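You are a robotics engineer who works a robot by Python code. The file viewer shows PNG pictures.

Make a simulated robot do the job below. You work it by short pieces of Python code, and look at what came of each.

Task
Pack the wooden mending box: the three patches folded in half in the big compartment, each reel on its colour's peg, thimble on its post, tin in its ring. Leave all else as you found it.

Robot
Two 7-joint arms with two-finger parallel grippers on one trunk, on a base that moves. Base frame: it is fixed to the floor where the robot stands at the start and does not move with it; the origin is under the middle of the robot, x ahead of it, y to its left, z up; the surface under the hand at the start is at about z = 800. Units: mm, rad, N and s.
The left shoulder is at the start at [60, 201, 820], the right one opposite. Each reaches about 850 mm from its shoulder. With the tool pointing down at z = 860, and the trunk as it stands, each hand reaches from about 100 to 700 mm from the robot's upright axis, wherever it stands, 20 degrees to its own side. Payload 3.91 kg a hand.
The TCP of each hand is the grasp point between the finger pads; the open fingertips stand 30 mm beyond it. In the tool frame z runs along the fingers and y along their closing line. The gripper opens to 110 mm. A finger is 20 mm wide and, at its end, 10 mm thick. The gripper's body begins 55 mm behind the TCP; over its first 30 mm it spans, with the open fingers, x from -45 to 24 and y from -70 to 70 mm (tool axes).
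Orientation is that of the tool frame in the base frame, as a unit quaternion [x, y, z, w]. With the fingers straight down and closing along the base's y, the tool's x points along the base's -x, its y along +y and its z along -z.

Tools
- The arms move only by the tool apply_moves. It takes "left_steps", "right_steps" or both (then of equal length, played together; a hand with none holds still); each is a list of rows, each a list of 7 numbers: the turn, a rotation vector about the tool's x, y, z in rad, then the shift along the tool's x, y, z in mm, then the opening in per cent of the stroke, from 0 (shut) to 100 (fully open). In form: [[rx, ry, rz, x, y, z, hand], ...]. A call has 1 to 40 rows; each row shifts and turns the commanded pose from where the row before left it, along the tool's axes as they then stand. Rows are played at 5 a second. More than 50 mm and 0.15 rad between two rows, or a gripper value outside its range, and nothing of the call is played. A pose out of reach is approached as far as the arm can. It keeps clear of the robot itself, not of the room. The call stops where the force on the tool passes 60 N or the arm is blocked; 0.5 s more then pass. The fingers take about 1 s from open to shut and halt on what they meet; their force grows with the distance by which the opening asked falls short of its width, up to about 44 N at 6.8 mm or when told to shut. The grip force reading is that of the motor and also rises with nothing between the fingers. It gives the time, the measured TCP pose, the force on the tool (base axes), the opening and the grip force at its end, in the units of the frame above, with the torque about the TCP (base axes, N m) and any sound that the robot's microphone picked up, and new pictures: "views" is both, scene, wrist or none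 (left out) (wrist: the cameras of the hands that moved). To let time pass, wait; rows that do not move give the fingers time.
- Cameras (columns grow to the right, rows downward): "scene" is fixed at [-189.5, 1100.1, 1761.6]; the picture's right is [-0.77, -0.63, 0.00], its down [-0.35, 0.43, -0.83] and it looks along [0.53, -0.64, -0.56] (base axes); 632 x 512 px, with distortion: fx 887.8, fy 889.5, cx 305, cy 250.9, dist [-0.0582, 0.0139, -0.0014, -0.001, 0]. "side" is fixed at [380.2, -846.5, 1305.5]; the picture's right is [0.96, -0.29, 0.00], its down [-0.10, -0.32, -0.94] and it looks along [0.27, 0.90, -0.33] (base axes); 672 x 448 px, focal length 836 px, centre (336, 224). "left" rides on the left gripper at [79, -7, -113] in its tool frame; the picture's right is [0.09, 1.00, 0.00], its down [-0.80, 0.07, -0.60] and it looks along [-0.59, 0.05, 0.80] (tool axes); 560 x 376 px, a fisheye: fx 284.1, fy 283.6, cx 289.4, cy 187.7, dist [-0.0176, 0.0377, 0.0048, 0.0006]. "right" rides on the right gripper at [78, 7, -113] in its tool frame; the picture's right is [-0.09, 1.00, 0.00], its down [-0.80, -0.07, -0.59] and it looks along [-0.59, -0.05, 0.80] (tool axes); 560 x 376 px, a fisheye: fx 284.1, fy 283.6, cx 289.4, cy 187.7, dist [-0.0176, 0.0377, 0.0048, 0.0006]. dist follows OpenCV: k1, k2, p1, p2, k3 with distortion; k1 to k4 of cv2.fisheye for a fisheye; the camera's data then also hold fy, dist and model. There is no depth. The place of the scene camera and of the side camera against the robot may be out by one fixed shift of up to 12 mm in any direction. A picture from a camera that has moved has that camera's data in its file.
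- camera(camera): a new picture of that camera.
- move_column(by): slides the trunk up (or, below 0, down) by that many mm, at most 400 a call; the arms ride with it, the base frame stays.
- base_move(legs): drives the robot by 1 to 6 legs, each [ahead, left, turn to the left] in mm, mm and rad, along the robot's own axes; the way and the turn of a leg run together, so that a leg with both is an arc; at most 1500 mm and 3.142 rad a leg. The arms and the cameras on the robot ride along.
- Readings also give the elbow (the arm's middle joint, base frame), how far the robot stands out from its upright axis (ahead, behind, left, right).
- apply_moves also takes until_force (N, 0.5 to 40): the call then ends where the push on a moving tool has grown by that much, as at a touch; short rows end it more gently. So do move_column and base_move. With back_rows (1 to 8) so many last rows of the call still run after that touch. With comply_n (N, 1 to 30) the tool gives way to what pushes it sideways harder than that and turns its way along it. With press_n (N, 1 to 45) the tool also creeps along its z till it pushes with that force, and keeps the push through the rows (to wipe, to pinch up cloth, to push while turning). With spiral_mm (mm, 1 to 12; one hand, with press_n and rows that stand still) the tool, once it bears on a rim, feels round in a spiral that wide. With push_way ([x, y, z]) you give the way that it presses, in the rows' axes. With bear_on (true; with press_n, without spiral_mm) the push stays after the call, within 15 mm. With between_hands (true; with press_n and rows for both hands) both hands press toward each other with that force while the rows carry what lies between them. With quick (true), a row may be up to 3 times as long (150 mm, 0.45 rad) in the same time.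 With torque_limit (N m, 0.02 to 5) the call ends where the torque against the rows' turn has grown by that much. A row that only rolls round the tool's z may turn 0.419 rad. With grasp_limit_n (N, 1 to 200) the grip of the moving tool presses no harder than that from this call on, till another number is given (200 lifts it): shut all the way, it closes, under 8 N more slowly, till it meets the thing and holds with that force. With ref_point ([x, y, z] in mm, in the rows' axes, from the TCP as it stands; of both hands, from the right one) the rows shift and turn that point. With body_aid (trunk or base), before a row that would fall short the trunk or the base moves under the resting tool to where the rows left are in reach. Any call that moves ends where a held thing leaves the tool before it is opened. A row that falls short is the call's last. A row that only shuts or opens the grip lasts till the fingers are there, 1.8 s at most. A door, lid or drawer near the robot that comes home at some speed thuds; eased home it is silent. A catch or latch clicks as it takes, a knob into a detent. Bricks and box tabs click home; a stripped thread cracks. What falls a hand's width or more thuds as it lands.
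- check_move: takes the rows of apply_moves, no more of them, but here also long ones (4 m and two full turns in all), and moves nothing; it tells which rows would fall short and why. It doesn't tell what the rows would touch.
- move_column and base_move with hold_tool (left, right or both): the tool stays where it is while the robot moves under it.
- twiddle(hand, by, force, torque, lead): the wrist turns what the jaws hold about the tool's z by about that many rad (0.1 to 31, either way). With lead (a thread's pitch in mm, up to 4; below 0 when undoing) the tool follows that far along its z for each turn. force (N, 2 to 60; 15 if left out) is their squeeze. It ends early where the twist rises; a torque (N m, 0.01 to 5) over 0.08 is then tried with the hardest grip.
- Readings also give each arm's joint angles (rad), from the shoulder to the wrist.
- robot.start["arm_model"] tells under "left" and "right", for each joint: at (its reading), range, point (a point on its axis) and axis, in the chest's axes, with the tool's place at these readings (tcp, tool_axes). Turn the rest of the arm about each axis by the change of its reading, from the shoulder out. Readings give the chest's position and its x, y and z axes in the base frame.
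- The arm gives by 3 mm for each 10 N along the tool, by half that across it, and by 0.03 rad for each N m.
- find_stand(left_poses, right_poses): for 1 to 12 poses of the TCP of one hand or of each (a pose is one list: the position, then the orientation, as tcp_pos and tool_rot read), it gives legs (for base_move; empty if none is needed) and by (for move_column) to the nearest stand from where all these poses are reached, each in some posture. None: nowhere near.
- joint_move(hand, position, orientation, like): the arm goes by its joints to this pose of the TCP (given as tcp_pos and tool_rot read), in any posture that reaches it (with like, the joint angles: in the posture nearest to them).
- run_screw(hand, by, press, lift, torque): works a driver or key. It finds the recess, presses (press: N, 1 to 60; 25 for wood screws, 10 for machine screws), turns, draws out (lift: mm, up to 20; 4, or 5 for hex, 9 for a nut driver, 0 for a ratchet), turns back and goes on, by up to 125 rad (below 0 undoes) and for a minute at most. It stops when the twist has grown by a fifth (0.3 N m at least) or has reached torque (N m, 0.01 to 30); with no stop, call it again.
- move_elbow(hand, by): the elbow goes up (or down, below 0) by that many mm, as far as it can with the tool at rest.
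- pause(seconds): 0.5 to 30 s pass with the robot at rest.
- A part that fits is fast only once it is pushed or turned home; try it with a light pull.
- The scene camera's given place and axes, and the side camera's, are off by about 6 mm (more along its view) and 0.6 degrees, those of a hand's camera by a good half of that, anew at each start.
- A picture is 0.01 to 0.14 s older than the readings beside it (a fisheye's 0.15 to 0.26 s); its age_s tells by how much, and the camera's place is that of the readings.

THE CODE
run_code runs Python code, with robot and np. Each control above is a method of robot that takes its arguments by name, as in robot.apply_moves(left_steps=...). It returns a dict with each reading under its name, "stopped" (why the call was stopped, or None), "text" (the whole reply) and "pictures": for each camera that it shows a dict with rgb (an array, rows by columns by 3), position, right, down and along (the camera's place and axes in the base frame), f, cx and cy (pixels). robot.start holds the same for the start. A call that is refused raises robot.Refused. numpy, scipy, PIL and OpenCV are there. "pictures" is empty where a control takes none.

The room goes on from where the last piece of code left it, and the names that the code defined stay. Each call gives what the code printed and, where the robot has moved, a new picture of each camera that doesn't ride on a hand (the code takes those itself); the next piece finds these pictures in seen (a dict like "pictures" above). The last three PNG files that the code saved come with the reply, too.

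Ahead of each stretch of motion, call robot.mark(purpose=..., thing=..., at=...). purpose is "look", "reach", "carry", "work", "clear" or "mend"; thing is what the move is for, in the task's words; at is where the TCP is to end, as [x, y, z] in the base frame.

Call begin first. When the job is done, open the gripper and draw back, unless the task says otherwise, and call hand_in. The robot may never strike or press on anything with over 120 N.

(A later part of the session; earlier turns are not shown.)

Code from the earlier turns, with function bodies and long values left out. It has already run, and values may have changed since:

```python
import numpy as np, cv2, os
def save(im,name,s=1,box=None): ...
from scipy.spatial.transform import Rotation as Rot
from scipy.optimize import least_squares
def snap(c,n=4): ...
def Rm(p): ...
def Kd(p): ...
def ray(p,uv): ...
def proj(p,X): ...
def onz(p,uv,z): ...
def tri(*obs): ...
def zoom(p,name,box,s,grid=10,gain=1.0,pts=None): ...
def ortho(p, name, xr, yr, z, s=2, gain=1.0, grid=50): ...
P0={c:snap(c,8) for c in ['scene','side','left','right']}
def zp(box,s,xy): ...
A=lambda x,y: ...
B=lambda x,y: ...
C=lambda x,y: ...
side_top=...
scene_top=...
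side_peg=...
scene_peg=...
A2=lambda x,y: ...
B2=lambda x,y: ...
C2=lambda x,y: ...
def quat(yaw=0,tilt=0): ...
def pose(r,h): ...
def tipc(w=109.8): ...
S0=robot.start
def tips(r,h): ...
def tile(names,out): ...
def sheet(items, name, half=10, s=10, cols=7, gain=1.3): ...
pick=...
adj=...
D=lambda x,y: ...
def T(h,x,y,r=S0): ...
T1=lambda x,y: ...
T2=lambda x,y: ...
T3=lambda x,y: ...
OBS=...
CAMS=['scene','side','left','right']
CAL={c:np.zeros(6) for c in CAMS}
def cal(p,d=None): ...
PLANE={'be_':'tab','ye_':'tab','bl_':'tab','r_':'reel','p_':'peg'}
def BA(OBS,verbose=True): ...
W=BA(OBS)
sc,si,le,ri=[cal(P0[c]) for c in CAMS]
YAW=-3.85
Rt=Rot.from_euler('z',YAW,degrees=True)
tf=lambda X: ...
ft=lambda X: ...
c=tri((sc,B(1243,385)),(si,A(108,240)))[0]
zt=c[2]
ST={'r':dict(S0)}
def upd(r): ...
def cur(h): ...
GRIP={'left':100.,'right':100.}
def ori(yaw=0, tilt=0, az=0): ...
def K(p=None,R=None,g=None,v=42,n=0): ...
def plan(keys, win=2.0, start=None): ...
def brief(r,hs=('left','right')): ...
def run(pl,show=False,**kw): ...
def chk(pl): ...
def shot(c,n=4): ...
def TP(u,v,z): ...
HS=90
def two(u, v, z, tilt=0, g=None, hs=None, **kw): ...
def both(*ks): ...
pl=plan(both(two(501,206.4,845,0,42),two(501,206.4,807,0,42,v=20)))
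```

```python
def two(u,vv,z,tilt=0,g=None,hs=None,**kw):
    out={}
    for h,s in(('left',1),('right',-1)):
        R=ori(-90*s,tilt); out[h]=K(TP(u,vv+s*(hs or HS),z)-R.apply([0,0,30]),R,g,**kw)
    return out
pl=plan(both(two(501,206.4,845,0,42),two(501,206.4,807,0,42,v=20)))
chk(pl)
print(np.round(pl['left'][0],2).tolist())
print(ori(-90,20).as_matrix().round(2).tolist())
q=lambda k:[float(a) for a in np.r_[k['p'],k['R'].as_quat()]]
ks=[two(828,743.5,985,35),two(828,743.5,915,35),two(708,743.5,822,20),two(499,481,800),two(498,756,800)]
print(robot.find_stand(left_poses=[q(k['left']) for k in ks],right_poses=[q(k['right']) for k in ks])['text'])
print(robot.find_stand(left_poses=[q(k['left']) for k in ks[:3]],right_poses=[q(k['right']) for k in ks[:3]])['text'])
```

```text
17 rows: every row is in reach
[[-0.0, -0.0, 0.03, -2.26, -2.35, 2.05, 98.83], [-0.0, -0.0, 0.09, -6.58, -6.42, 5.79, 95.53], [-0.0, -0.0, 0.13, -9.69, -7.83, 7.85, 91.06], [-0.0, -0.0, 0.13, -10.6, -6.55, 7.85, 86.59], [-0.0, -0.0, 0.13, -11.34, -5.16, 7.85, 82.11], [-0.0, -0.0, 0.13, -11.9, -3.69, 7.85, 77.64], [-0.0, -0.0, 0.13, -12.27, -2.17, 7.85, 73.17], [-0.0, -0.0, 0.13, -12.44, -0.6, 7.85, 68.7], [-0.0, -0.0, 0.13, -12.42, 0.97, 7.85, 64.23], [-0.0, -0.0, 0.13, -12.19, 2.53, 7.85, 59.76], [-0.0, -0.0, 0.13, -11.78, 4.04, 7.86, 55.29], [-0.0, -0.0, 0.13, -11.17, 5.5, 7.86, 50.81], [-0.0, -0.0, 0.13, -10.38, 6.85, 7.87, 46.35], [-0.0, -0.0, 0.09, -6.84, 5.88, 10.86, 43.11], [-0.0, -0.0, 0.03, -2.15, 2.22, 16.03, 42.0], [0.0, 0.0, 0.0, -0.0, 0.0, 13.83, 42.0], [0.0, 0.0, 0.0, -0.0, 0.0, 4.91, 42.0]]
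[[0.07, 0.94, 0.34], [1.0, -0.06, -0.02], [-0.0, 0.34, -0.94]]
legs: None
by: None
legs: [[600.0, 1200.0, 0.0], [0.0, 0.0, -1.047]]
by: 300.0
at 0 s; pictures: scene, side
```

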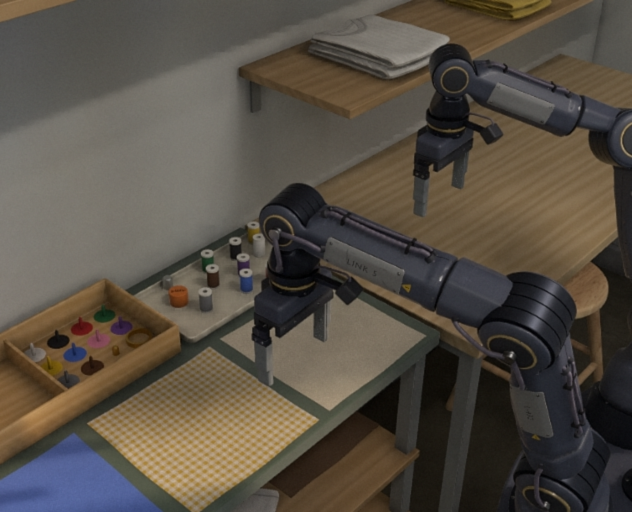

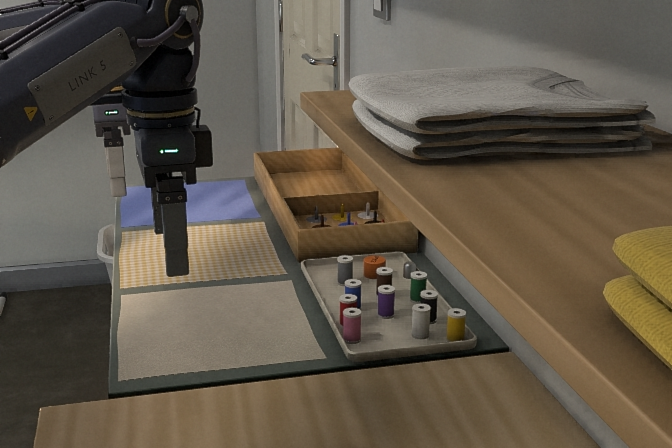

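```python
AM=S0['arm_model']
def FK(h,qq):
    m=AM[h]; R=Rot.identity(); t=np.zeros(3); pts=[]
    for i in range(7):
        a=np.array(m['axis'][i]);p=np.array(m['point'][i]); pts.append(R.apply(p)+t)
        Ri=Rot.from_rotvec(a/np.linalg.norm(a)*(qq[i]-m['at'][i]))
        t=R.apply(p-Ri.apply(p))+t; R=R*Ri
    return R.apply(m['tcp'])+t, R*Rot.from_matrix(np.array(m['tool_axes']).T), np.array(pts)
def IK(h,p,R,stand,q0=None):
    # stand=(u,v,heading deg in table frame,chest z)
    Rb=Rt*Rot.from_euler('z',stand[2],degrees=True); c=TP(stand[0],stand[1],stand[3])
    p=Rb.inv().apply(p-c);R=Rb.inv()*R; rg=np.array(AM[h]['range']); q0=np.array(AM[h]['at']) if q0 is None else q0
    def f(x):
        a,b,_=FK(h,x); return np.r_[a-p,300*(b.inv()*R).as_rotvec(),0.3*(x-q0)]
    s=least_squares(f,np.clip(q0,rg[:,0]+.06,rg[:,1]-.06),bounds=(rg[:,0]+.05,rg[:,1]-.05))
    pts=FK(h,s.x)[2]
    return s.x,np.linalg.norm(s.fun[:6]),tf(Rb.apply(pts)+c)
for z in (920,1020,1100):
  print('chest',z)
  for k in ks:
    for h in k:
        x,e,pts=IK(h,k[h]['p'],k[h]['R'],(55,700,0,z)); print('  ',h,np.round(x,2).tolist(),round(e,1),'elbow',pts[3],'wrist',pts[5])
```

```text
chest 920
   left [-0.23, 1.04, 0.1, 0.39, -0.56, 1.2, -1.35] 0.0 elbow [ 396.   896.2 1106.2] wrist [ 693.2  833.5 1177.5]
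   right [-0.38, 1.24, 0.13, 0.08, -0.63, 1.34, -1.3] 2.9 elbow [ 410.5  571.1 1064.4] wrist [ 690.2  652.6 1176. ]
   left [-0.16, 1.0, 0.17, 0.68, -0.67, 0.98, -1.23] 0.0 elbow [ 393.7  920.9 1108.6] wrist [ 693.2  833.5 1107.5]
   right [-0.28, 1.14, 0.28, 0.51, -0.84, 1.1, -1.1] 0.0 elbow [ 408.5  528.4 1082.6] wrist [ 693.3  653.5 1107.5]
   left [-0.06, 0.83, 0.26, 1.22, -0.75, 0.95, -1.02] 0.0 elbow [ 362.2  965.4 1140.3] wrist [ 627.6  833.5 1042.8]
   right [-0.14, 0.96, 0.42, 1.12, -0.93, 1.07, -0.82] 0.0 elbow [ 387.9  467.5 1115.3] wrist [ 627.7  653.5 1042.9]
   left [-0.54, 1.0, 0.34, 1.29, -0.57, 1.21, -0.51] 0.0 elbow [ 356.   826.  1143.9] wrist [ 499.  571. 1035.]
   right [0.46, 0.41, 0.39, 1.75, -0.59, 1.05, -1.36] 0.0 elbow [ 234.5  335.  1190.5] wrist [ 499.1  391.  1035. ]
   left [0.03, 0.52, 0.35, 1.8, -0.6, 1.04, -0.93] 0.0 elbow [ 282.5 1006.3 1193.6] wrist [ 497.9  846.  1035. ]
   right [-0.06, 0.75, 0.6, 1.68, -0.76, 1.17, -0.57] 0.0 elbow [ 342.6  425.  1157.8] wrist [ 498.1  666.  1035. ]
chest 1020
   left [-0.14, 1.01, 0.18, 0.76, -0.71, 0.91, -1.18] 0.0 elbow [ 396.5  926.4 1203.7] wrist [ 693.2  833.5 1177.5]
   right [-0.25, 1.14, 0.3, 0.61, -0.88, 1.02, -1.05] 0.0 elbow [ 411.3  520.  1178.9] wrist [ 693.3  653.5 1177.5]
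   left [-0.09, 1.06, 0.17, 0.87, -0.79, 0.76, -1.09] 0.0 elbow [ 407.5  932.3 1184.5] wrist [ 693.2  833.5 1107.5]
   right [-0.19, 1.19, 0.3, 0.74, -0.97, 0.88, -0.93] 0.0 elbow [ 420.9  510.9 1160.6] wrist [ 693.3  653.5 1107.5]
   left [-0.01, 0.97, 0.21, 1.29, -0.86, 0.74, -0.91] 0.0 elbow [ 392.2  962.6 1201.7] wrist [ 627.6  833.5 1042.8]
   right [-0.09, 1.09, 0.37, 1.2, -1.04, 0.88, -0.71] 0.0 elbow [ 412.4  471.1 1176. ] wrist [ 627.7  653.5 1042.9]
   left [-0.5, 1.15, 0.3, 1.35, -0.66, 1.01, -0.45] 0.0 elbow [ 383.6  808.2 1201.6] wrist [ 499.  571. 1035.]
   right [0.59, 0.63, 0.46, 1.82, -0.85, 0.86, -1.18] 0.0 elbow [ 280.1  299.8 1237.7] wrist [ 499.1  391.  1035. ]
   left [0.08, 0.73, 0.3, 1.86, -0.8, 0.81, -0.79] 0.0 elbow [ 338.1 1004.2 1251.1] wrist [ 497.9  846.  1035. ]
   right [-0.03, 0.93, 0.52, 1.74, -0.95, 0.97, -0.46] 0.0 elbow [ 384.7  435.6 1212.2] wrist [ 498.1  666.  1035. ]
chest 1100
   left [-0.08, 1.07, 0.17, 0.88, -0.8, 0.74, -1.08] 0.0 elbow [ 409.4  932.5 1261. ] wrist [ 693.2  833.5 1177.5]
   right [-0.19, 1.2, 0.29, 0.75, -0.98, 0.86, -0.92] 0.0 elbow [ 422.4  510.5 1237.1] wrist [ 693.3  653.5 1177.5]
   left [-0.05, 1.17, 0.14, 0.91, -0.87, 0.61, -1.0] 0.0 elbow [ 423.8  930.2 1231.6] wrist [ 693.2  833.5 1107.5]
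   right [-0.16, 1.28, 0.26, 0.79, -1.05, 0.74, -0.83] 0.0 elbow [ 433.8  512.3 1207.8] wrist [ 693.3  653.5 1107.5]
   left [0.01, 1.12, 0.15, 1.28, -0.95, 0.6, -0.83] 0.0 elbow [ 417.2  953.  1239.7] wrist [ 627.6  833.5 1042.8]
   right [-0.08, 1.23, 0.3, 1.18, -1.12, 0.75, -0.63] 0.0 elbow [ 431.4  482.2 1214.5] wrist [ 627.7  653.5 1042.9]
   left [-0.48, 1.31, 0.25, 1.33, -0.73, 0.87, -0.42] 0.0 elbow [ 402.4  789.1 1236.1] wrist [ 499.  571. 1035.]
   right [0.6, 0.83, 0.4, 1.8, -1.05, 0.73, -1.05] 0.0 elbow [ 318.2  286.7 1266.9] wrist [ 499.1  391.  1035. ]
   left [0.09, 0.92, 0.22, 1.84, -0.97, 0.65, -0.67] 0.0 elbow [ 381.9  994.  1283.9] wrist [ 498.  846. 1035.]
   right [-0.02, 1.1, 0.42, 1.72, -1.1, 0.83, -0.37] 0.0 elbow [ 414.9  452.1 1246.4] wrist [ 498.1  666.  1035. ]
at 0 s; pictures: none, as the robot has not moved
```

```python
def chk_at(keys,stand):
    Rb=Rt*Rot.from_euler('z',stand[2],degrees=True); c=TP(stand[0],stand[1],stand[3])
    c0=np.array(ST['r']['chest position']); R0=Rot.from_matrix(np.array(ST['r']['chest axes']).T)
    a={}
    for h in keys:
        pp,RR=cur(h); rows=[]
        for k in keys[h]:
            p=R0.apply(Rb.inv().apply(k['p']-c))+c0; R=R0*Rb.inv()*k['R']
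            rows.append([float(x) for x in np.r_[(RR.inv()*R).as_rotvec(),RR.inv().apply(p-pp),40]]); pp,RR=p,R
        a[h+'_steps']=rows
    print(robot.check_move(**a)['text'])
seqk=both(two(501,743,985),two(828,743.5,985,35),two(828,743.5,915,35),two(708,743.5,822,20),two(640,743,950,10),two(499,481,800),two(499,481,985),two(828,743.5,985,35),two(498,756,800))
chk_at(seqk,(55,720,0,1020))
chk_at(seqk,(55,720,0,980))
```

```text
every row is in reach
every row is in reach
at 0 s; pictures: scene, side
```

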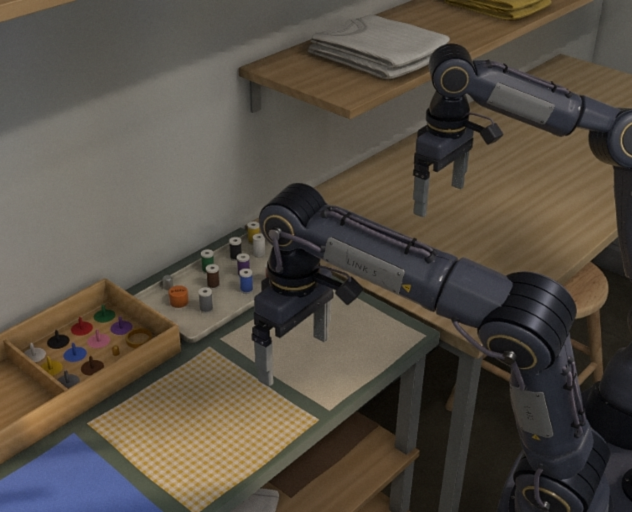

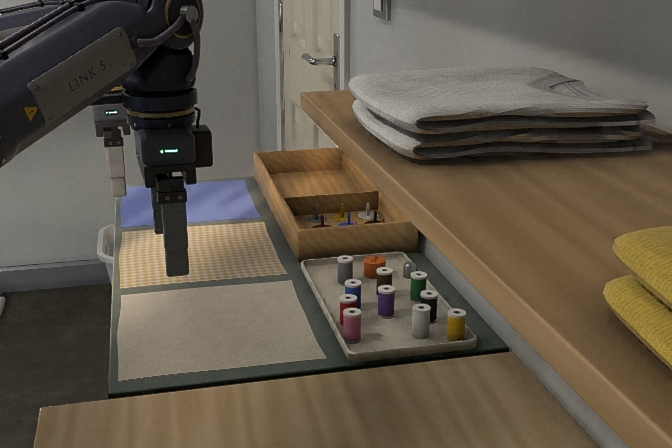

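```python
robot.mark(purpose='reach',thing='beige patch',at=[float(a) for a in TP(501,206.4+HS,830)])
pl=plan(both(two(501,206.4,845,0,40),two(501,206.4,806,0,40,v=20)))
r=run(pl,show=True)
P1={c:shot(c) for c in CAMS}
save(P1['left']['rgb'],'a.png',2); save(P1['right']['rgb'],'b.png',2)
```

```text
time: 4.5
left_tcp_pos: [518.9, 261.6, 837.0]
left_tool_rot: [0.73, 0.684, -0.001, 0.0]
left_force: [0.0, -0.2, 0.0]
left_wrist_torque: [0.03, 0.01, 0.01]
left_gripper_width: 44.8
left_grip_force: 0.0
left_joint angles: [0.103, 0.48, 0.225, 1.328, -0.459, 1.4, -1.443]
left_elbow: [215.0, 319.0, 1096.0]
right_tcp_pos: [507.2, 82.1, 836.8]
right_tool_rot: [-0.683, 0.73, 0.001, 0.002]
right_force: [-0.1, 0.1, -0.2]
right_wrist_torque: [-0.02, -0.01, 0.0]
right_gripper_width: 44.8
right_grip_force: 0.1
right_joint angles: [-0.421, 0.948, 0.522, 0.993, -0.658, 1.562, -0.604]
right_elbow: [311.0, -164.0, 1044.0]
left joints allow a turn about the tool's z of: [1.745, -5.411]
right joints allow a turn about the tool's z of: [4.014, -2.443]
trunk travel left (down, up): [-264.0, 326.0]
robot x, y, heading: [-0.8, -2.5, 0.004]
stands out: [580.0, 290.0, 390.0, 290.0]
chest position: [1.8, 0.7, 820.1]
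chest axes: [[1.0, 0.0, -0.0022], [0.0, 1.0, -0.0008], [0.0022, 0.0008, 1.0]]
  miss left [-0.8 -0.5  1. ] 0.0029
  miss right [-0.5 -0.4  0.8] 0.0045
at 5 s; pictures: scene, side, a.png, b.png
```

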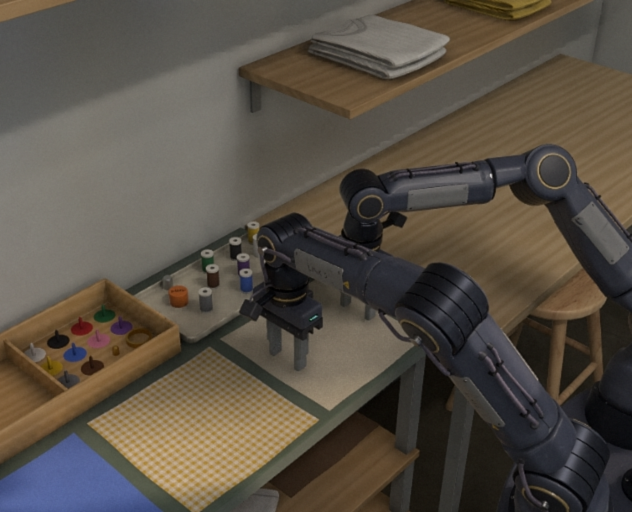

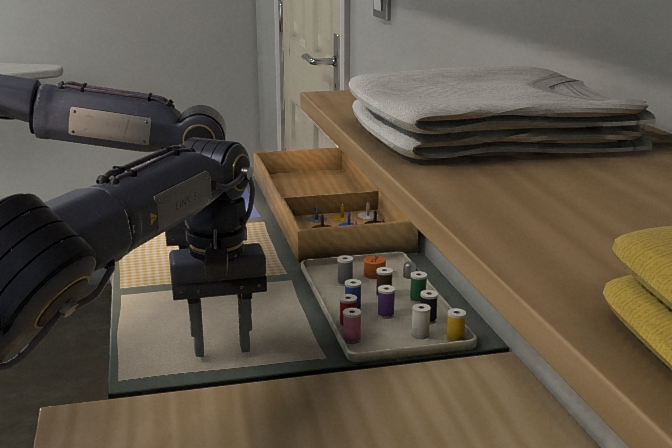

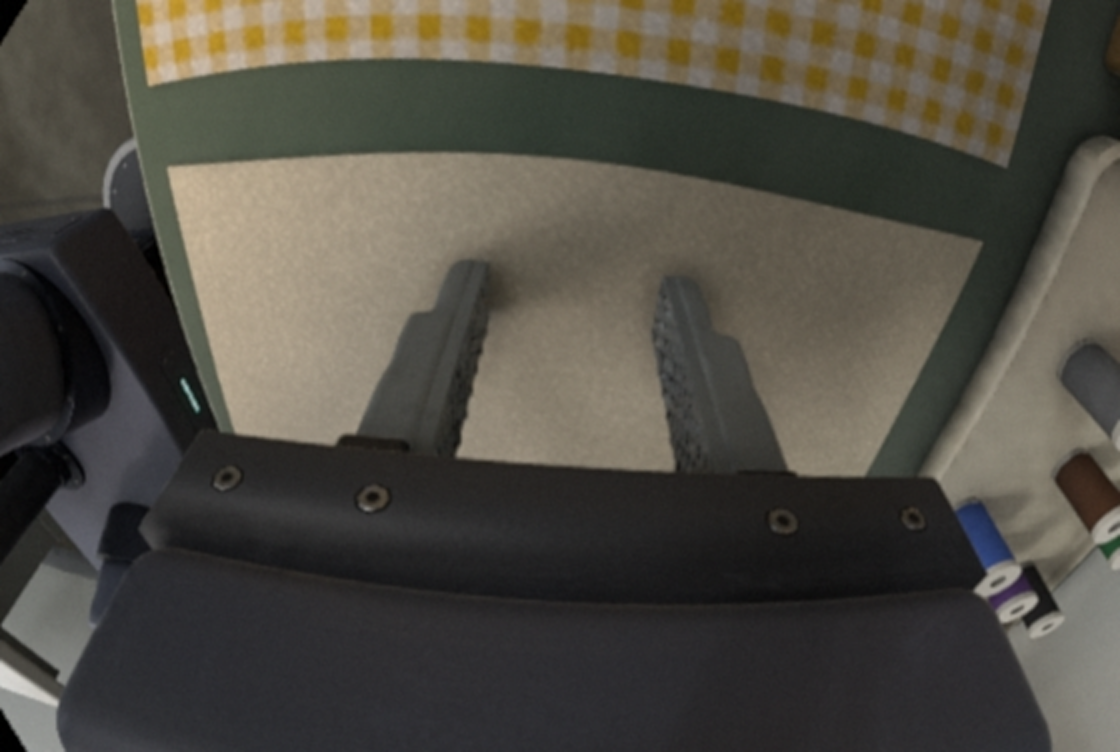

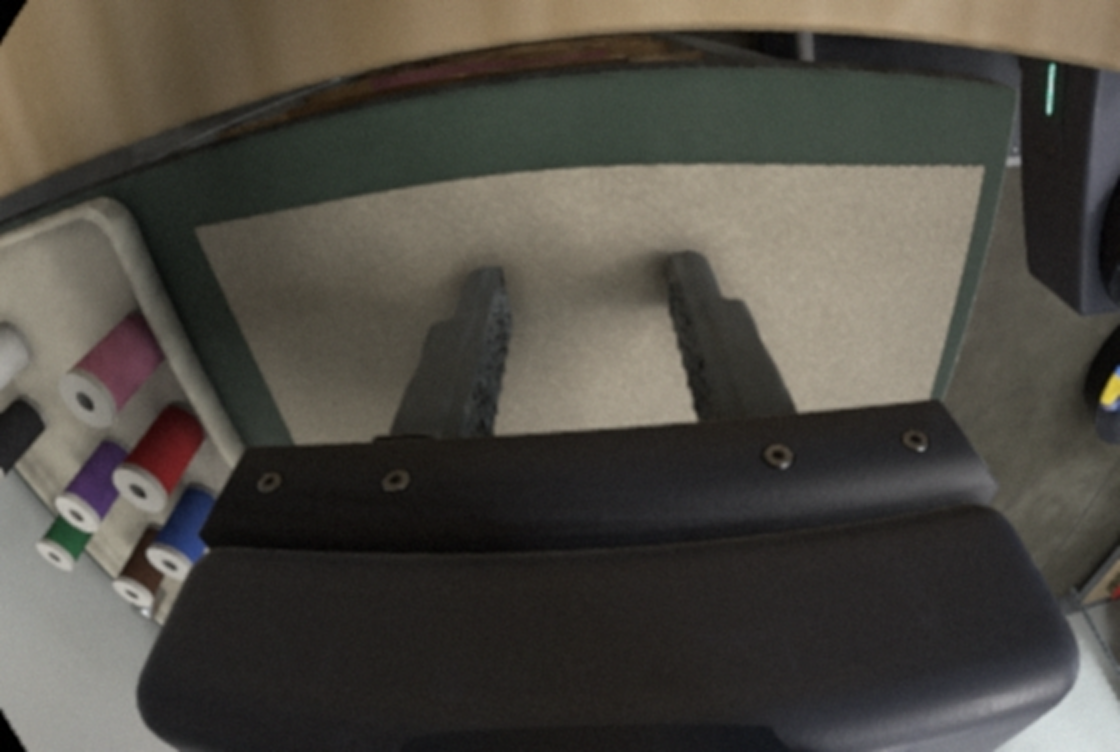

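```python
def predsheet(p,names,W,name='a.png',**kw):
    q=cal(p); it=[]
    for n in names:
        uv=proj(q,W[n]); it.append((n,p,uv))
    return it
it=predsheet(P1['left'],['be_nl','be_fl','ye_nr','ye_fr','r_blue','r_purple','r_black','r_brown'],W)+predsheet(P1['right'],['be_nr','be_fr','r_purple','r_green','r_blue','r_brown'],W)+predsheet(P1['scene'],['r_white','r_yellow'],W)
sheet(it,'a.png',gain=1.6)
for a in it: print(a[0],a[2])
```

```text
be_nl [84.8 78.3]
be_fl [492.7 117.1]
ye_nr [76.6 38.3]
ye_fr [504.   79.6]
r_blue [501.  288.1]
r_purple [510.4 302.7]
r_black [525.3 311.5]
r_brown [559.2 260.5]
be_nr [490.1  81.8]
be_fr [ 95.6 113.3]
r_purple [ 38.  256.6]
r_green [ 27.1 277.4]
r_blue [ 84.3 281.1]
r_brown [ 65.8 295.8]
r_white [258.6 236.4]
r_yellow [252.8 224.1]
at 5 s; pictures: a.png
```

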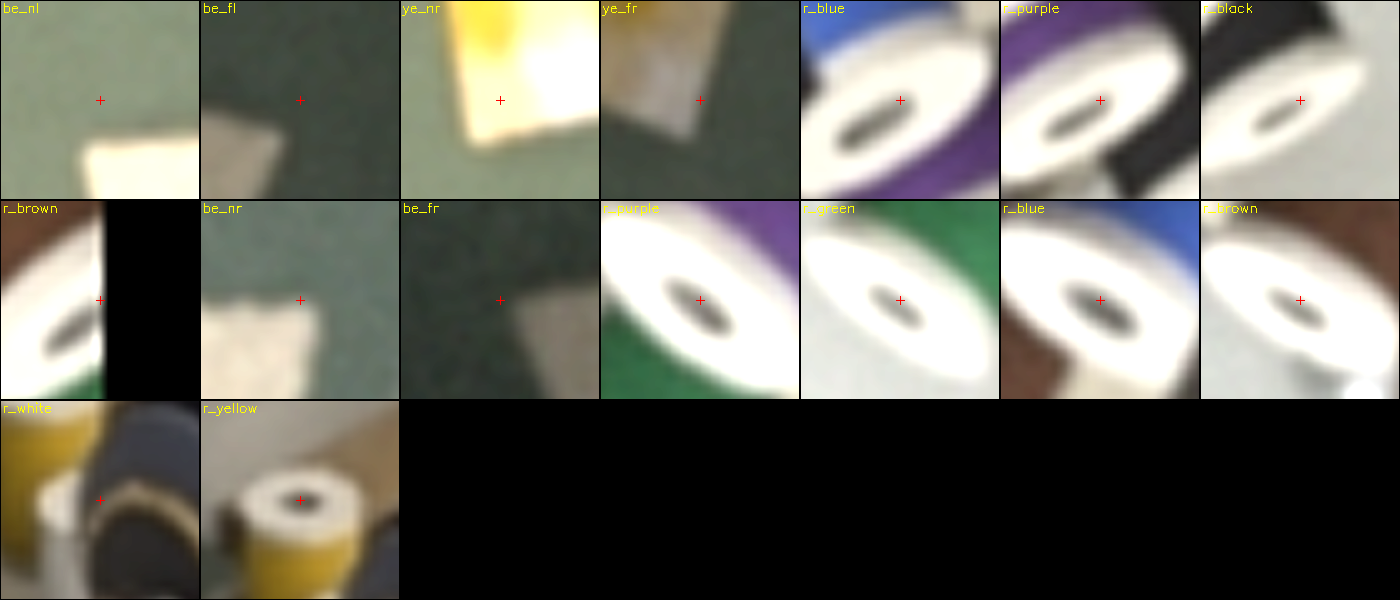

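```python
off=[(-1.9,4.2),(-1.7,3.2),(-2.9,4.8),(-.7,4.3),(-2.5,2.5),(-2.2,2),(-2.2,1.6),None,(1.9,.3),(1.3,-.3),(-.2,.8),(-.4,.7),(0,1),(-.3,1)]
for a,o in zip(it,off):
    if o: OBS.append((a[1],a[0],a[2]+o,.6))
OBS+=[(P0['side'],'r_pink',side_top['pink'],.4),(P0['side'],'r_red',side_top['red'],.4),(P1['right'],'r_pink',np.array([86,400])/2-.25,.8),(P1['right'],'r_red',np.array([139,490])/2-.25,.8)]
W=BA(OBS,False)
for n in W: print(n,tf(W[n]))
```

```text
scene [-1.2  2.8 -5.   1.7  9.7 -2.9] [2.8 2.7 2.6 1.7 1.9 1.3]
side [-4.1  3.3  3.8 -4.1 -1.9  2.4] [1.4 1.4 2.2 1.  1.2 1.4]
left [ 2.5 -0.8  8.3 -2.3 -4.5 -1. ] [0.4 0.7 0.9 2.2 1.7 1.3]
right [-2.3  4.   1.8  3.6 -2.9  4.7] [0.3 0.7 0.9 1.9 1.2 1.3]
tip [29.9  0.9 -0.3] {'peg': np.float64(832.1), 'reel': np.float64(843.9), 'tab': np.float64(801.7)} [1.2 1.1 1. ] cost 32.122693980373455 113
  res scene ye_nr [ 1.1 -0.2]
be_fl [624.6 329.5 801.7]
be_fr [624.5  79.9 801.6]
be_nl [374.4 331.7 801.8]
be_nr [374.5  81.8 801.1]
bl_fl [620.5 877.1 801.6]
bl_fr [621.1 627.8 801.7]
bl_nr [371.3 629.1 801.7]
box_b [647.1 396.1 802.8]
lowshelf [369.   73.2 519.3]
p_black [808.9 526.1 832. ]
p_blue [761.  526.2 832.1]
p_brown [713.8 526.2 832.1]
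p_grey [712.9 574.5 832.2]
p_pink [761.1 478.3 831.9]
p_red [809.2 478.3 832. ]
p_white [808.9 574.2 832.3]
p_yellow [761.3 573.6 832.4]
r_black [778.2 145.8 843.7]
r_blue [688.9 204.1 844. ]
r_brown [742.8 236.1 844. ]
r_green [785.3 210.7 843.9]
r_grey [699.  293.  843.9]
r_pink [665.  114.7 843.9]
r_purple [727.4 174.2 844. ]
r_red [670.1 157.  843.9]
r_white [754.2 106.5 844. ]
r_yellow [793.5  83.4 843.8]
shelf [ 591.3   46.2 1136.8]
ye_fl [622.8 602.7 801.5]
ye_fr [623.2 354.1 801.8]
ye_nl [373.3 605.2 801.8]
ye_nr [372.7 356.  801.7]
at 5 s; pictures: none, as the robot has not moved
```

```python
robot.mark(purpose='work',thing='beige patch',at=[float(a) for a in TP(499.5,206+HS,831)])
def pinch(uc,press=6,down=3):
    a={}
    for h in('left','right'):
        p,R=cur(h); t=tf(p+R.apply([0,0,30])); d=R.inv().apply(ft([uc-t[0],0,-down])); g=GRIP[h]
        a[h+'_steps']=[[0,0,0,*map(float,d),g]]+[[0,0,0,0,0,0,g]]*4+[[0,0,0,0,0,0,0]]
        GRIP[h]=0
    r=upd(robot.apply_moves(**a,press_n=press)); return r
r=pinch(499.5); print(r['text'])
P2={c:shot(c) for c in CAMS}
save(P2['left']['rgb'],'a.png',2); save(P2['right']['rgb'],'b.png',2); zoom(P2['side'],'c.png',(100,230,350,400),5,gain=1.4,grid=20)
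```

```text
time: 10.8
left_tcp_pos: [518.7, 260.5, 831.4]
left_tool_rot: [0.73, 0.684, 0.001, 0.003]
left_force: [1.3, -1.0, 5.9]
left_mean force: [0.79, -0.66, 5.9]
left_wrist_torque: [-0.01, -0.02, 0.0]
left_gripper_width: 2.3
left_grip_force: 43.8
left_joint angles: [0.108, 0.48, 0.225, 1.346, -0.459, 1.375, -1.442]
left_elbow: [215.0, 320.0, 1096.0]
right_tcp_pos: [505.6, 82.2, 831.0]
right_tool_rot: [-0.684, 0.73, 0.0, 0.001]
right_force: [-0.3, 0.3, 7.4]
right_mean force: [-0.41, 0.41, 5.88]
right_wrist_torque: [-0.02, 0.02, 0.02]
right_gripper_width: 2.3
right_grip_force: 12.5
right_joint angles: [-0.419, 0.949, 0.517, 1.011, -0.656, 1.546, -0.6]
right_elbow: [311.0, -164.0, 1044.0]
left joints allow a turn about the tool's z of: [1.745, -5.411]
right joints allow a turn about the tool's z of: [4.189, -2.618]
trunk travel left (down, up): [-264.0, 326.0]
robot x, y, heading: [-0.8, -2.5, 0.004]
stands out: [580.0, 290.0, 390.0, 290.0]
chest position: [1.4, 0.4, 820.2]
chest axes: [[1.0, 0.0, -0.0016], [0.0, 1.0, -0.0005], [0.0016, 0.0005, 1.0]]
at 11 s; pictures: scene, side, a.png, b.png, c.png
```

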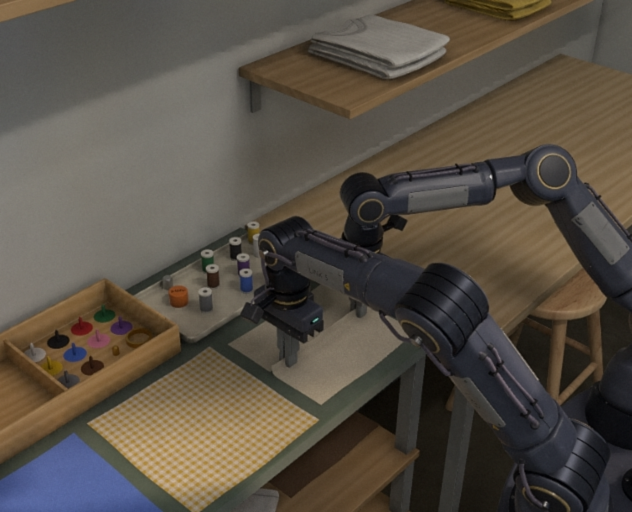

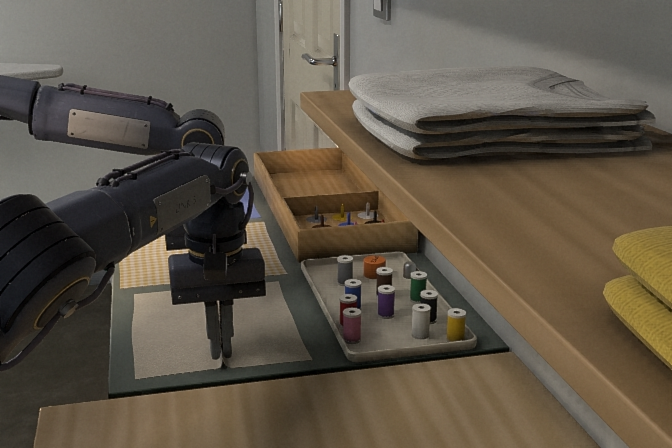

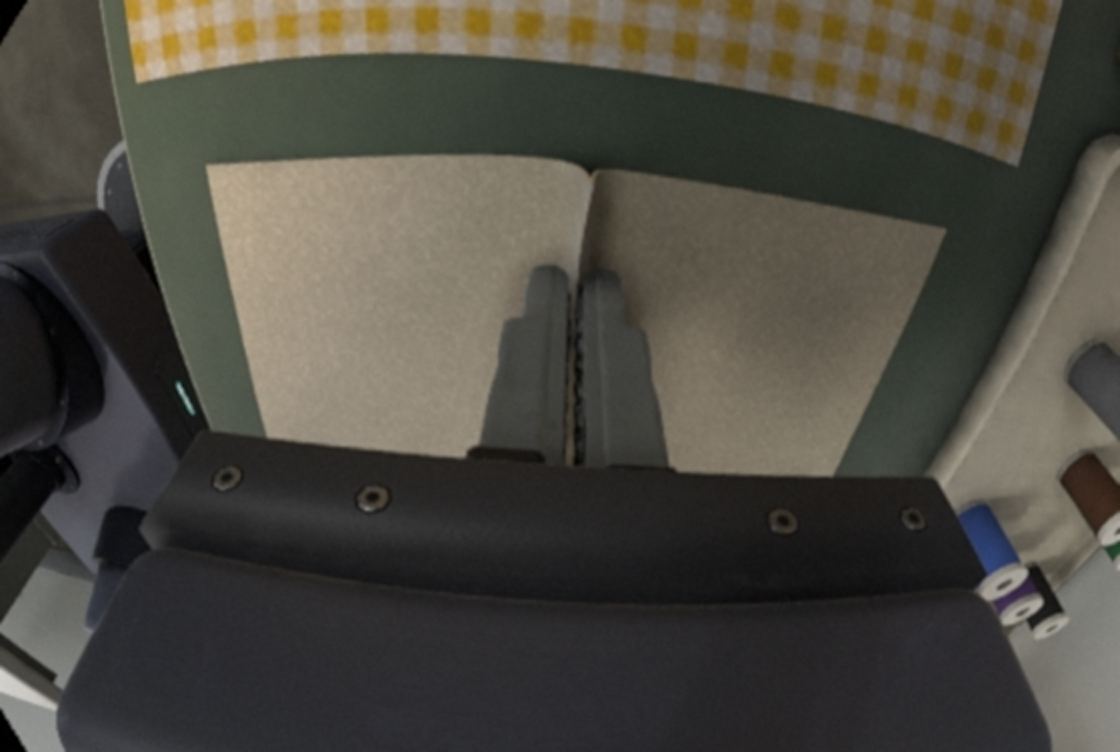

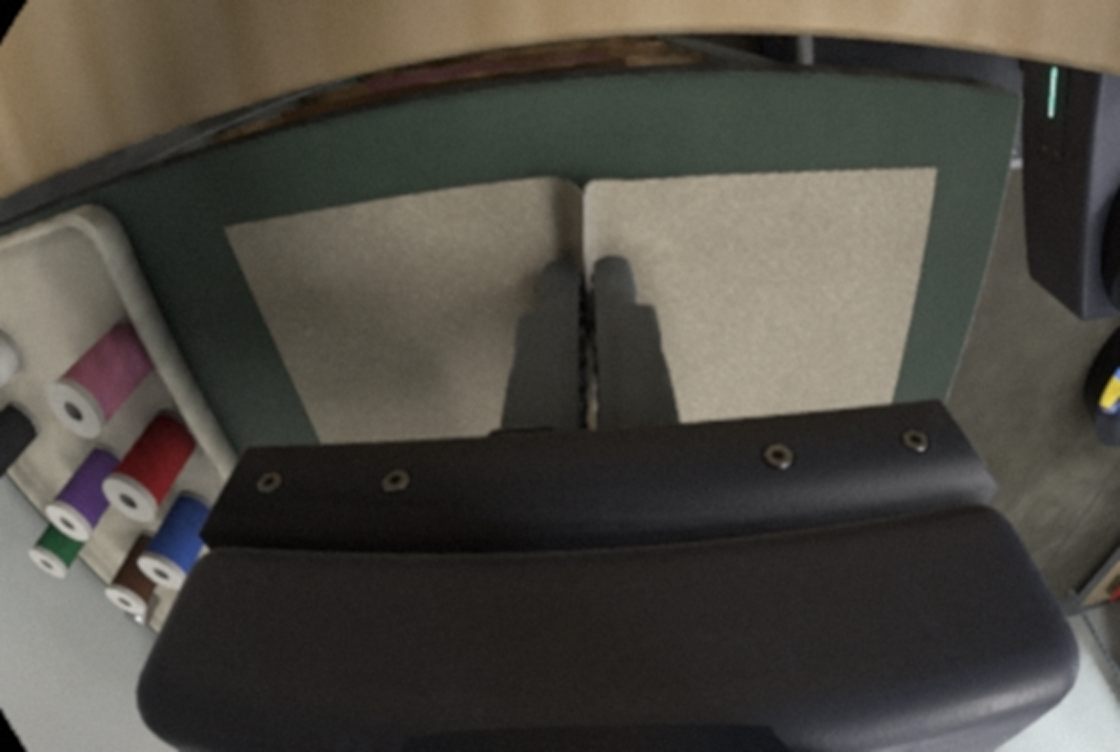

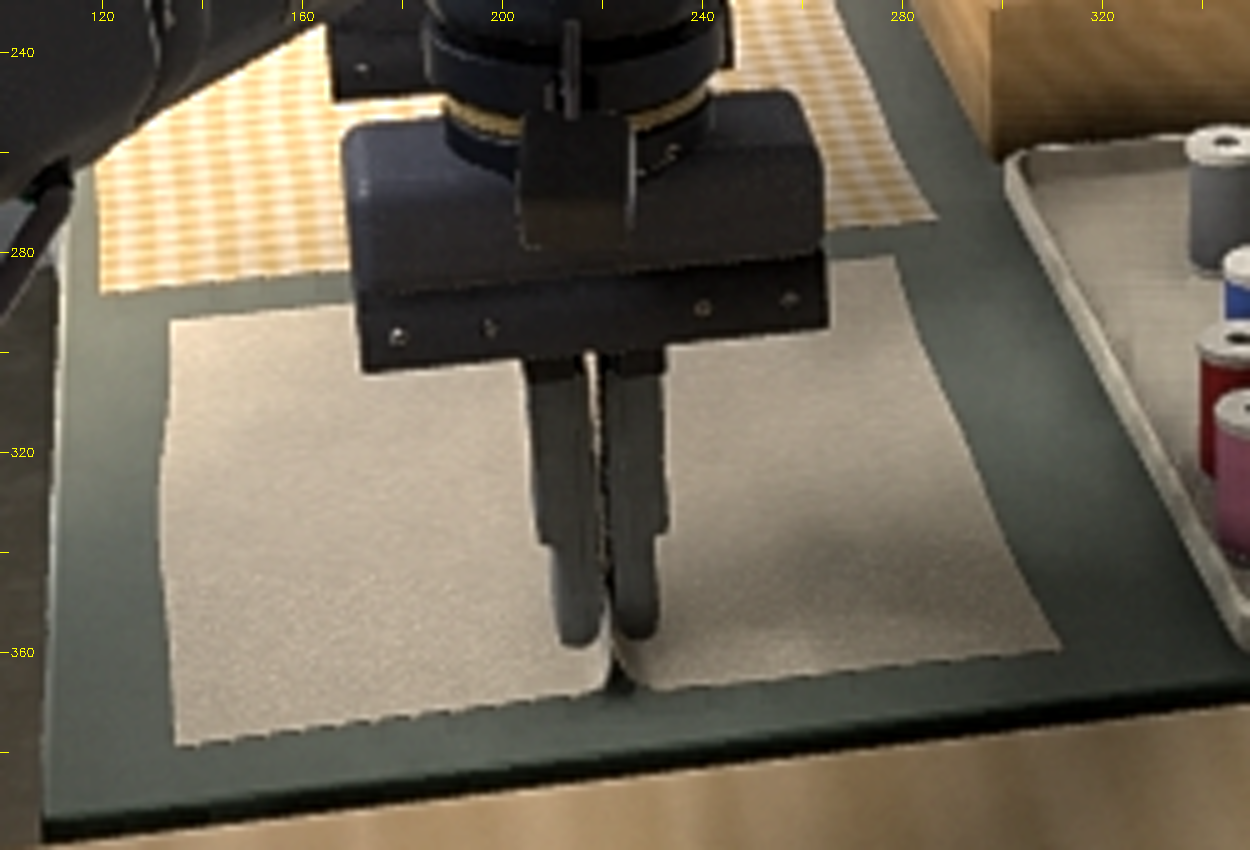

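```python
robot.mark(purpose='carry',thing='beige patch',at=[float(a) for a in TP(499.5,206+HS,1011)])
r=upd(robot.move_column(by=180)); brief(r); print(r['chest position'])
P3={c:shot(c) for c in CAMS}
save(P3['left']['rgb'],'a.png',2); zoom(P3['scene'],'b.png',(200,150,450,420),4,gain=1.4,grid=20); zoom(P3['side'],'c.png',(100,130,350,400),4,gain=1.4,grid=20)
```

```text
t 13.5 stopped: None
  left tf [ 500.3  295.5 1008.3] F [-0.1, -0.3, -0.2] T [0.01, 0.0, 0.0] w 2.3 gf 44.1 q [0.108, 0.482, 0.223, 1.349, -0.459, 1.374, -1.44] elb [216.0, 320.0, 1275.0]
  right tf [ 499.3  116.4 1006.7] F [0.0, 0.4, -0.2] T [-0.01, 0.0, 0.0] w 2.3 gf 12.8 q [-0.417, 0.951, 0.515, 1.018, -0.656, 1.541, -0.597] elb [311.0, -164.0, 1222.0]
[2.4, 0.9, 999.3]
at 14 s; pictures: scene, side, a.png, b.png, c.png
```

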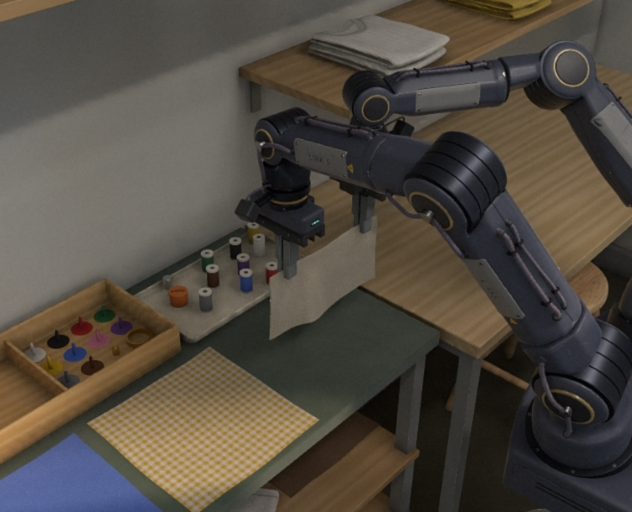

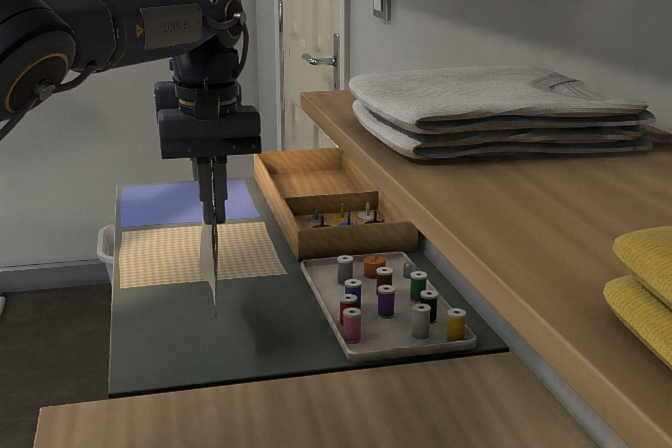

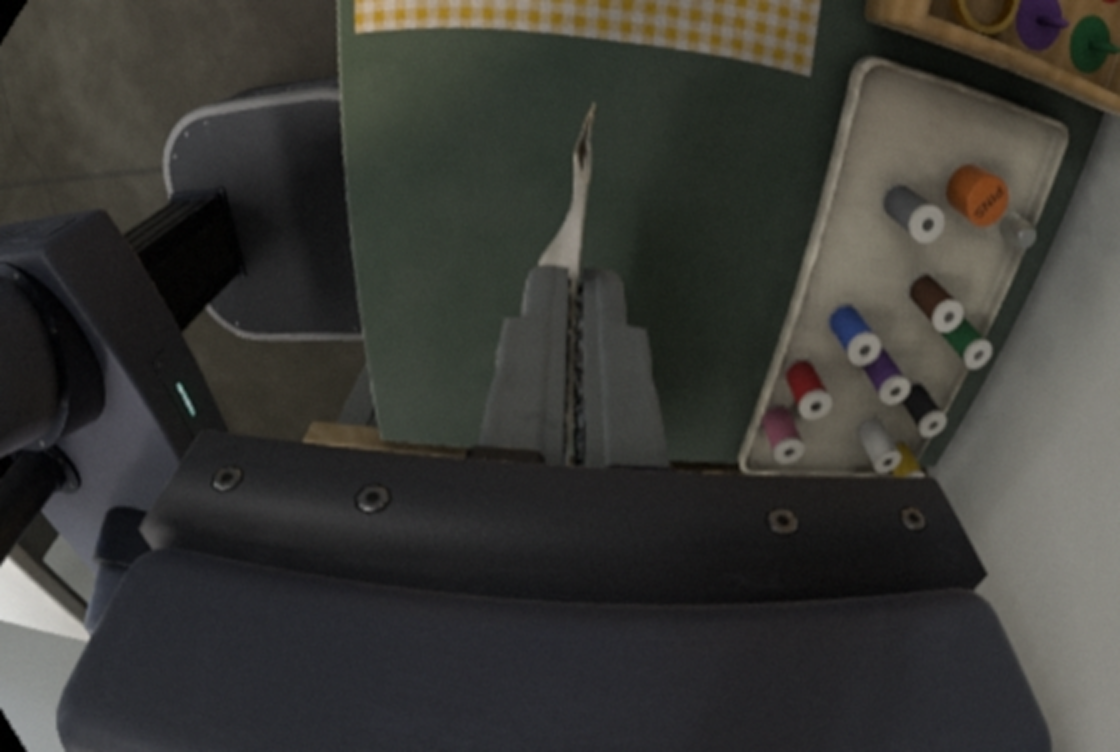

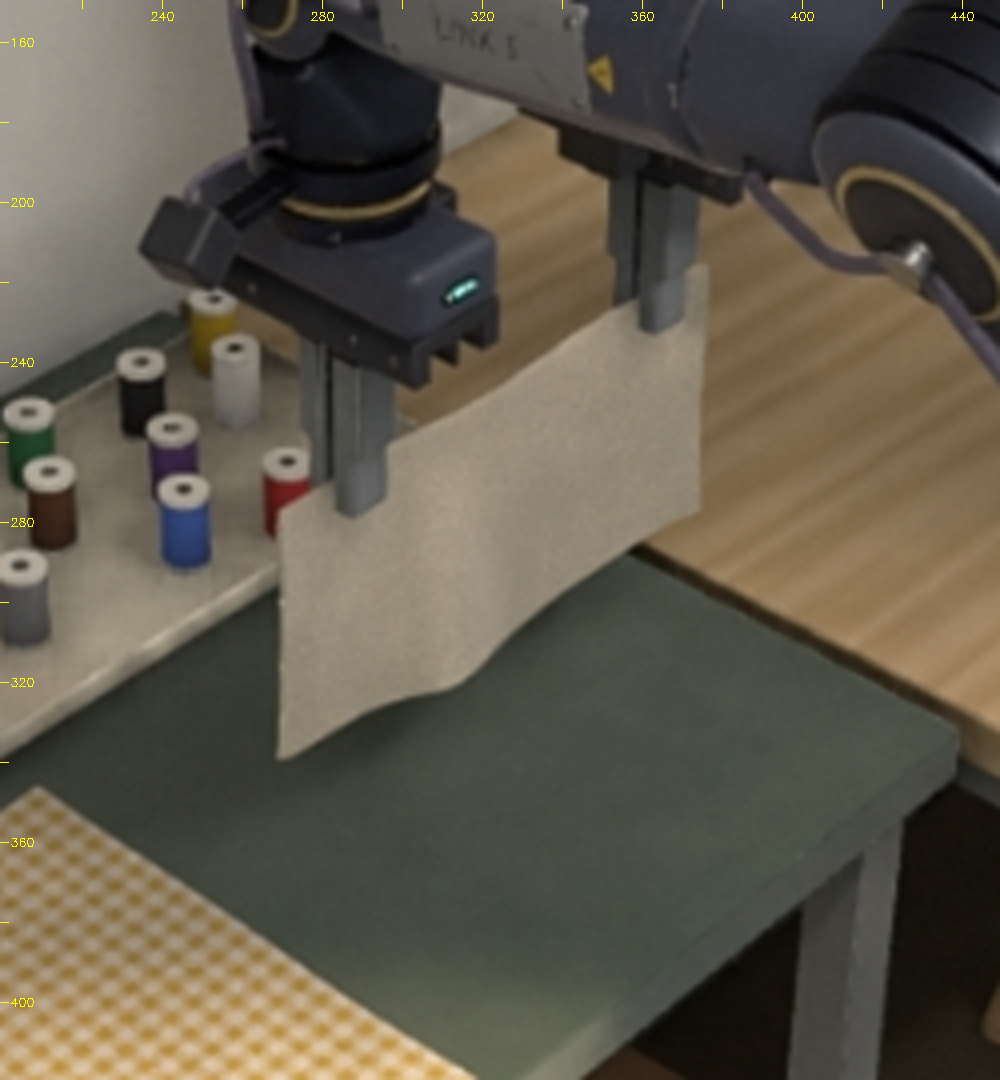

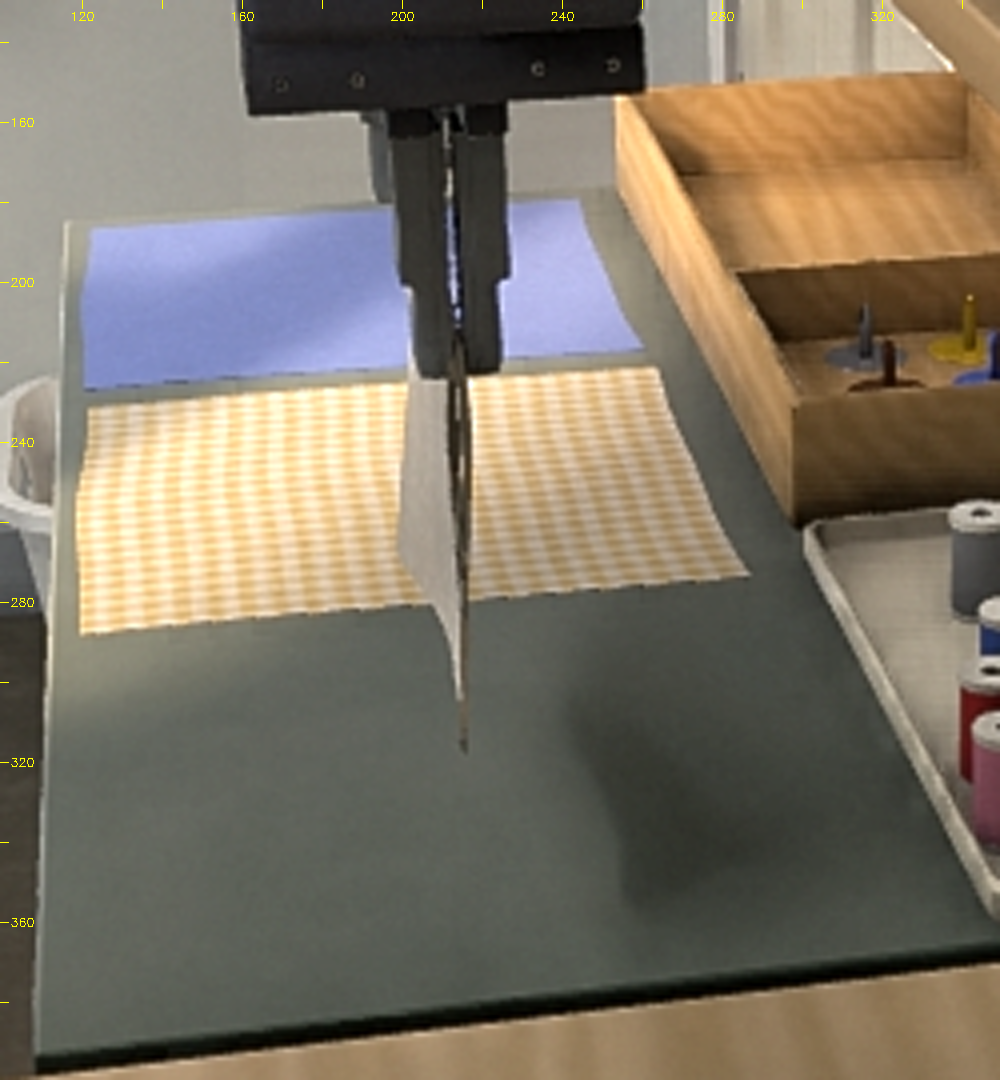

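```python
l3=cal(P3['left'])
out=np.array([(335,88),(280,92),(220,103),(190,115),(168,140),(163,165),(168,190),(208,310),(225,328),(250,340),(300,340),(358,338)])/2
for z in (200,250,300,350): print(z,onz(l3,out,z)[:,:2].round().tolist())
names=[n for n in W if n.startswith('r_')]
it=predsheet(P3['left'],[n for n in names if n!='r_yellow']+['ye_nr','ye_fr'],W)+predsheet(P3['scene'],['r_red','r_white'],W)
sheet(it,'a.png',gain=1.3)
zoom(P3['left'],'b.png',(420,0,560,140),8,gain=1.6)
```

```text
200 [[117.0, 233.0], [12.0, 239.0], [-115.0, 237.0], [-187.0, 225.0], [-252.0, 185.0], [-280.0, 138.0], [-283.0, 87.0], [-273.0, -190.0], [-242.0, -237.0], [-184.0, -268.0], [-55.0, -268.0], [82.0, -263.0]]
250 [[139.0, 239.0], [40.0, 244.0], [-80.0, 242.0], [-148.0, 231.0], [-210.0, 194.0], [-236.0, 149.0], [-240.0, 100.0], [-230.0, -161.0], [-201.0, -205.0], [-146.0, -235.0], [-24.0, -235.0], [106.0, -230.0]]
300 [[161.0, 244.0], [68.0, 249.0], [-45.0, 247.0], [-110.0, 237.0], [-168.0, 202.0], [-192.0, 160.0], [-196.0, 114.0], [-186.0, -133.0], [-159.0, -174.0], [-108.0, -202.0], [7.0, -202.0], [129.0, -197.0]]
350 [[183.0, 250.0], [95.0, 255.0], [-11.0, 253.0], [-71.0, 243.0], [-126.0, 210.0], [-149.0, 171.0], [-152.0, 127.0], [-143.0, -104.0], [-117.0, -143.0], [-69.0, -169.0], [39.0, -169.0], [153.0, -165.0]]
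at 14 s; pictures: a.png, b.png
```

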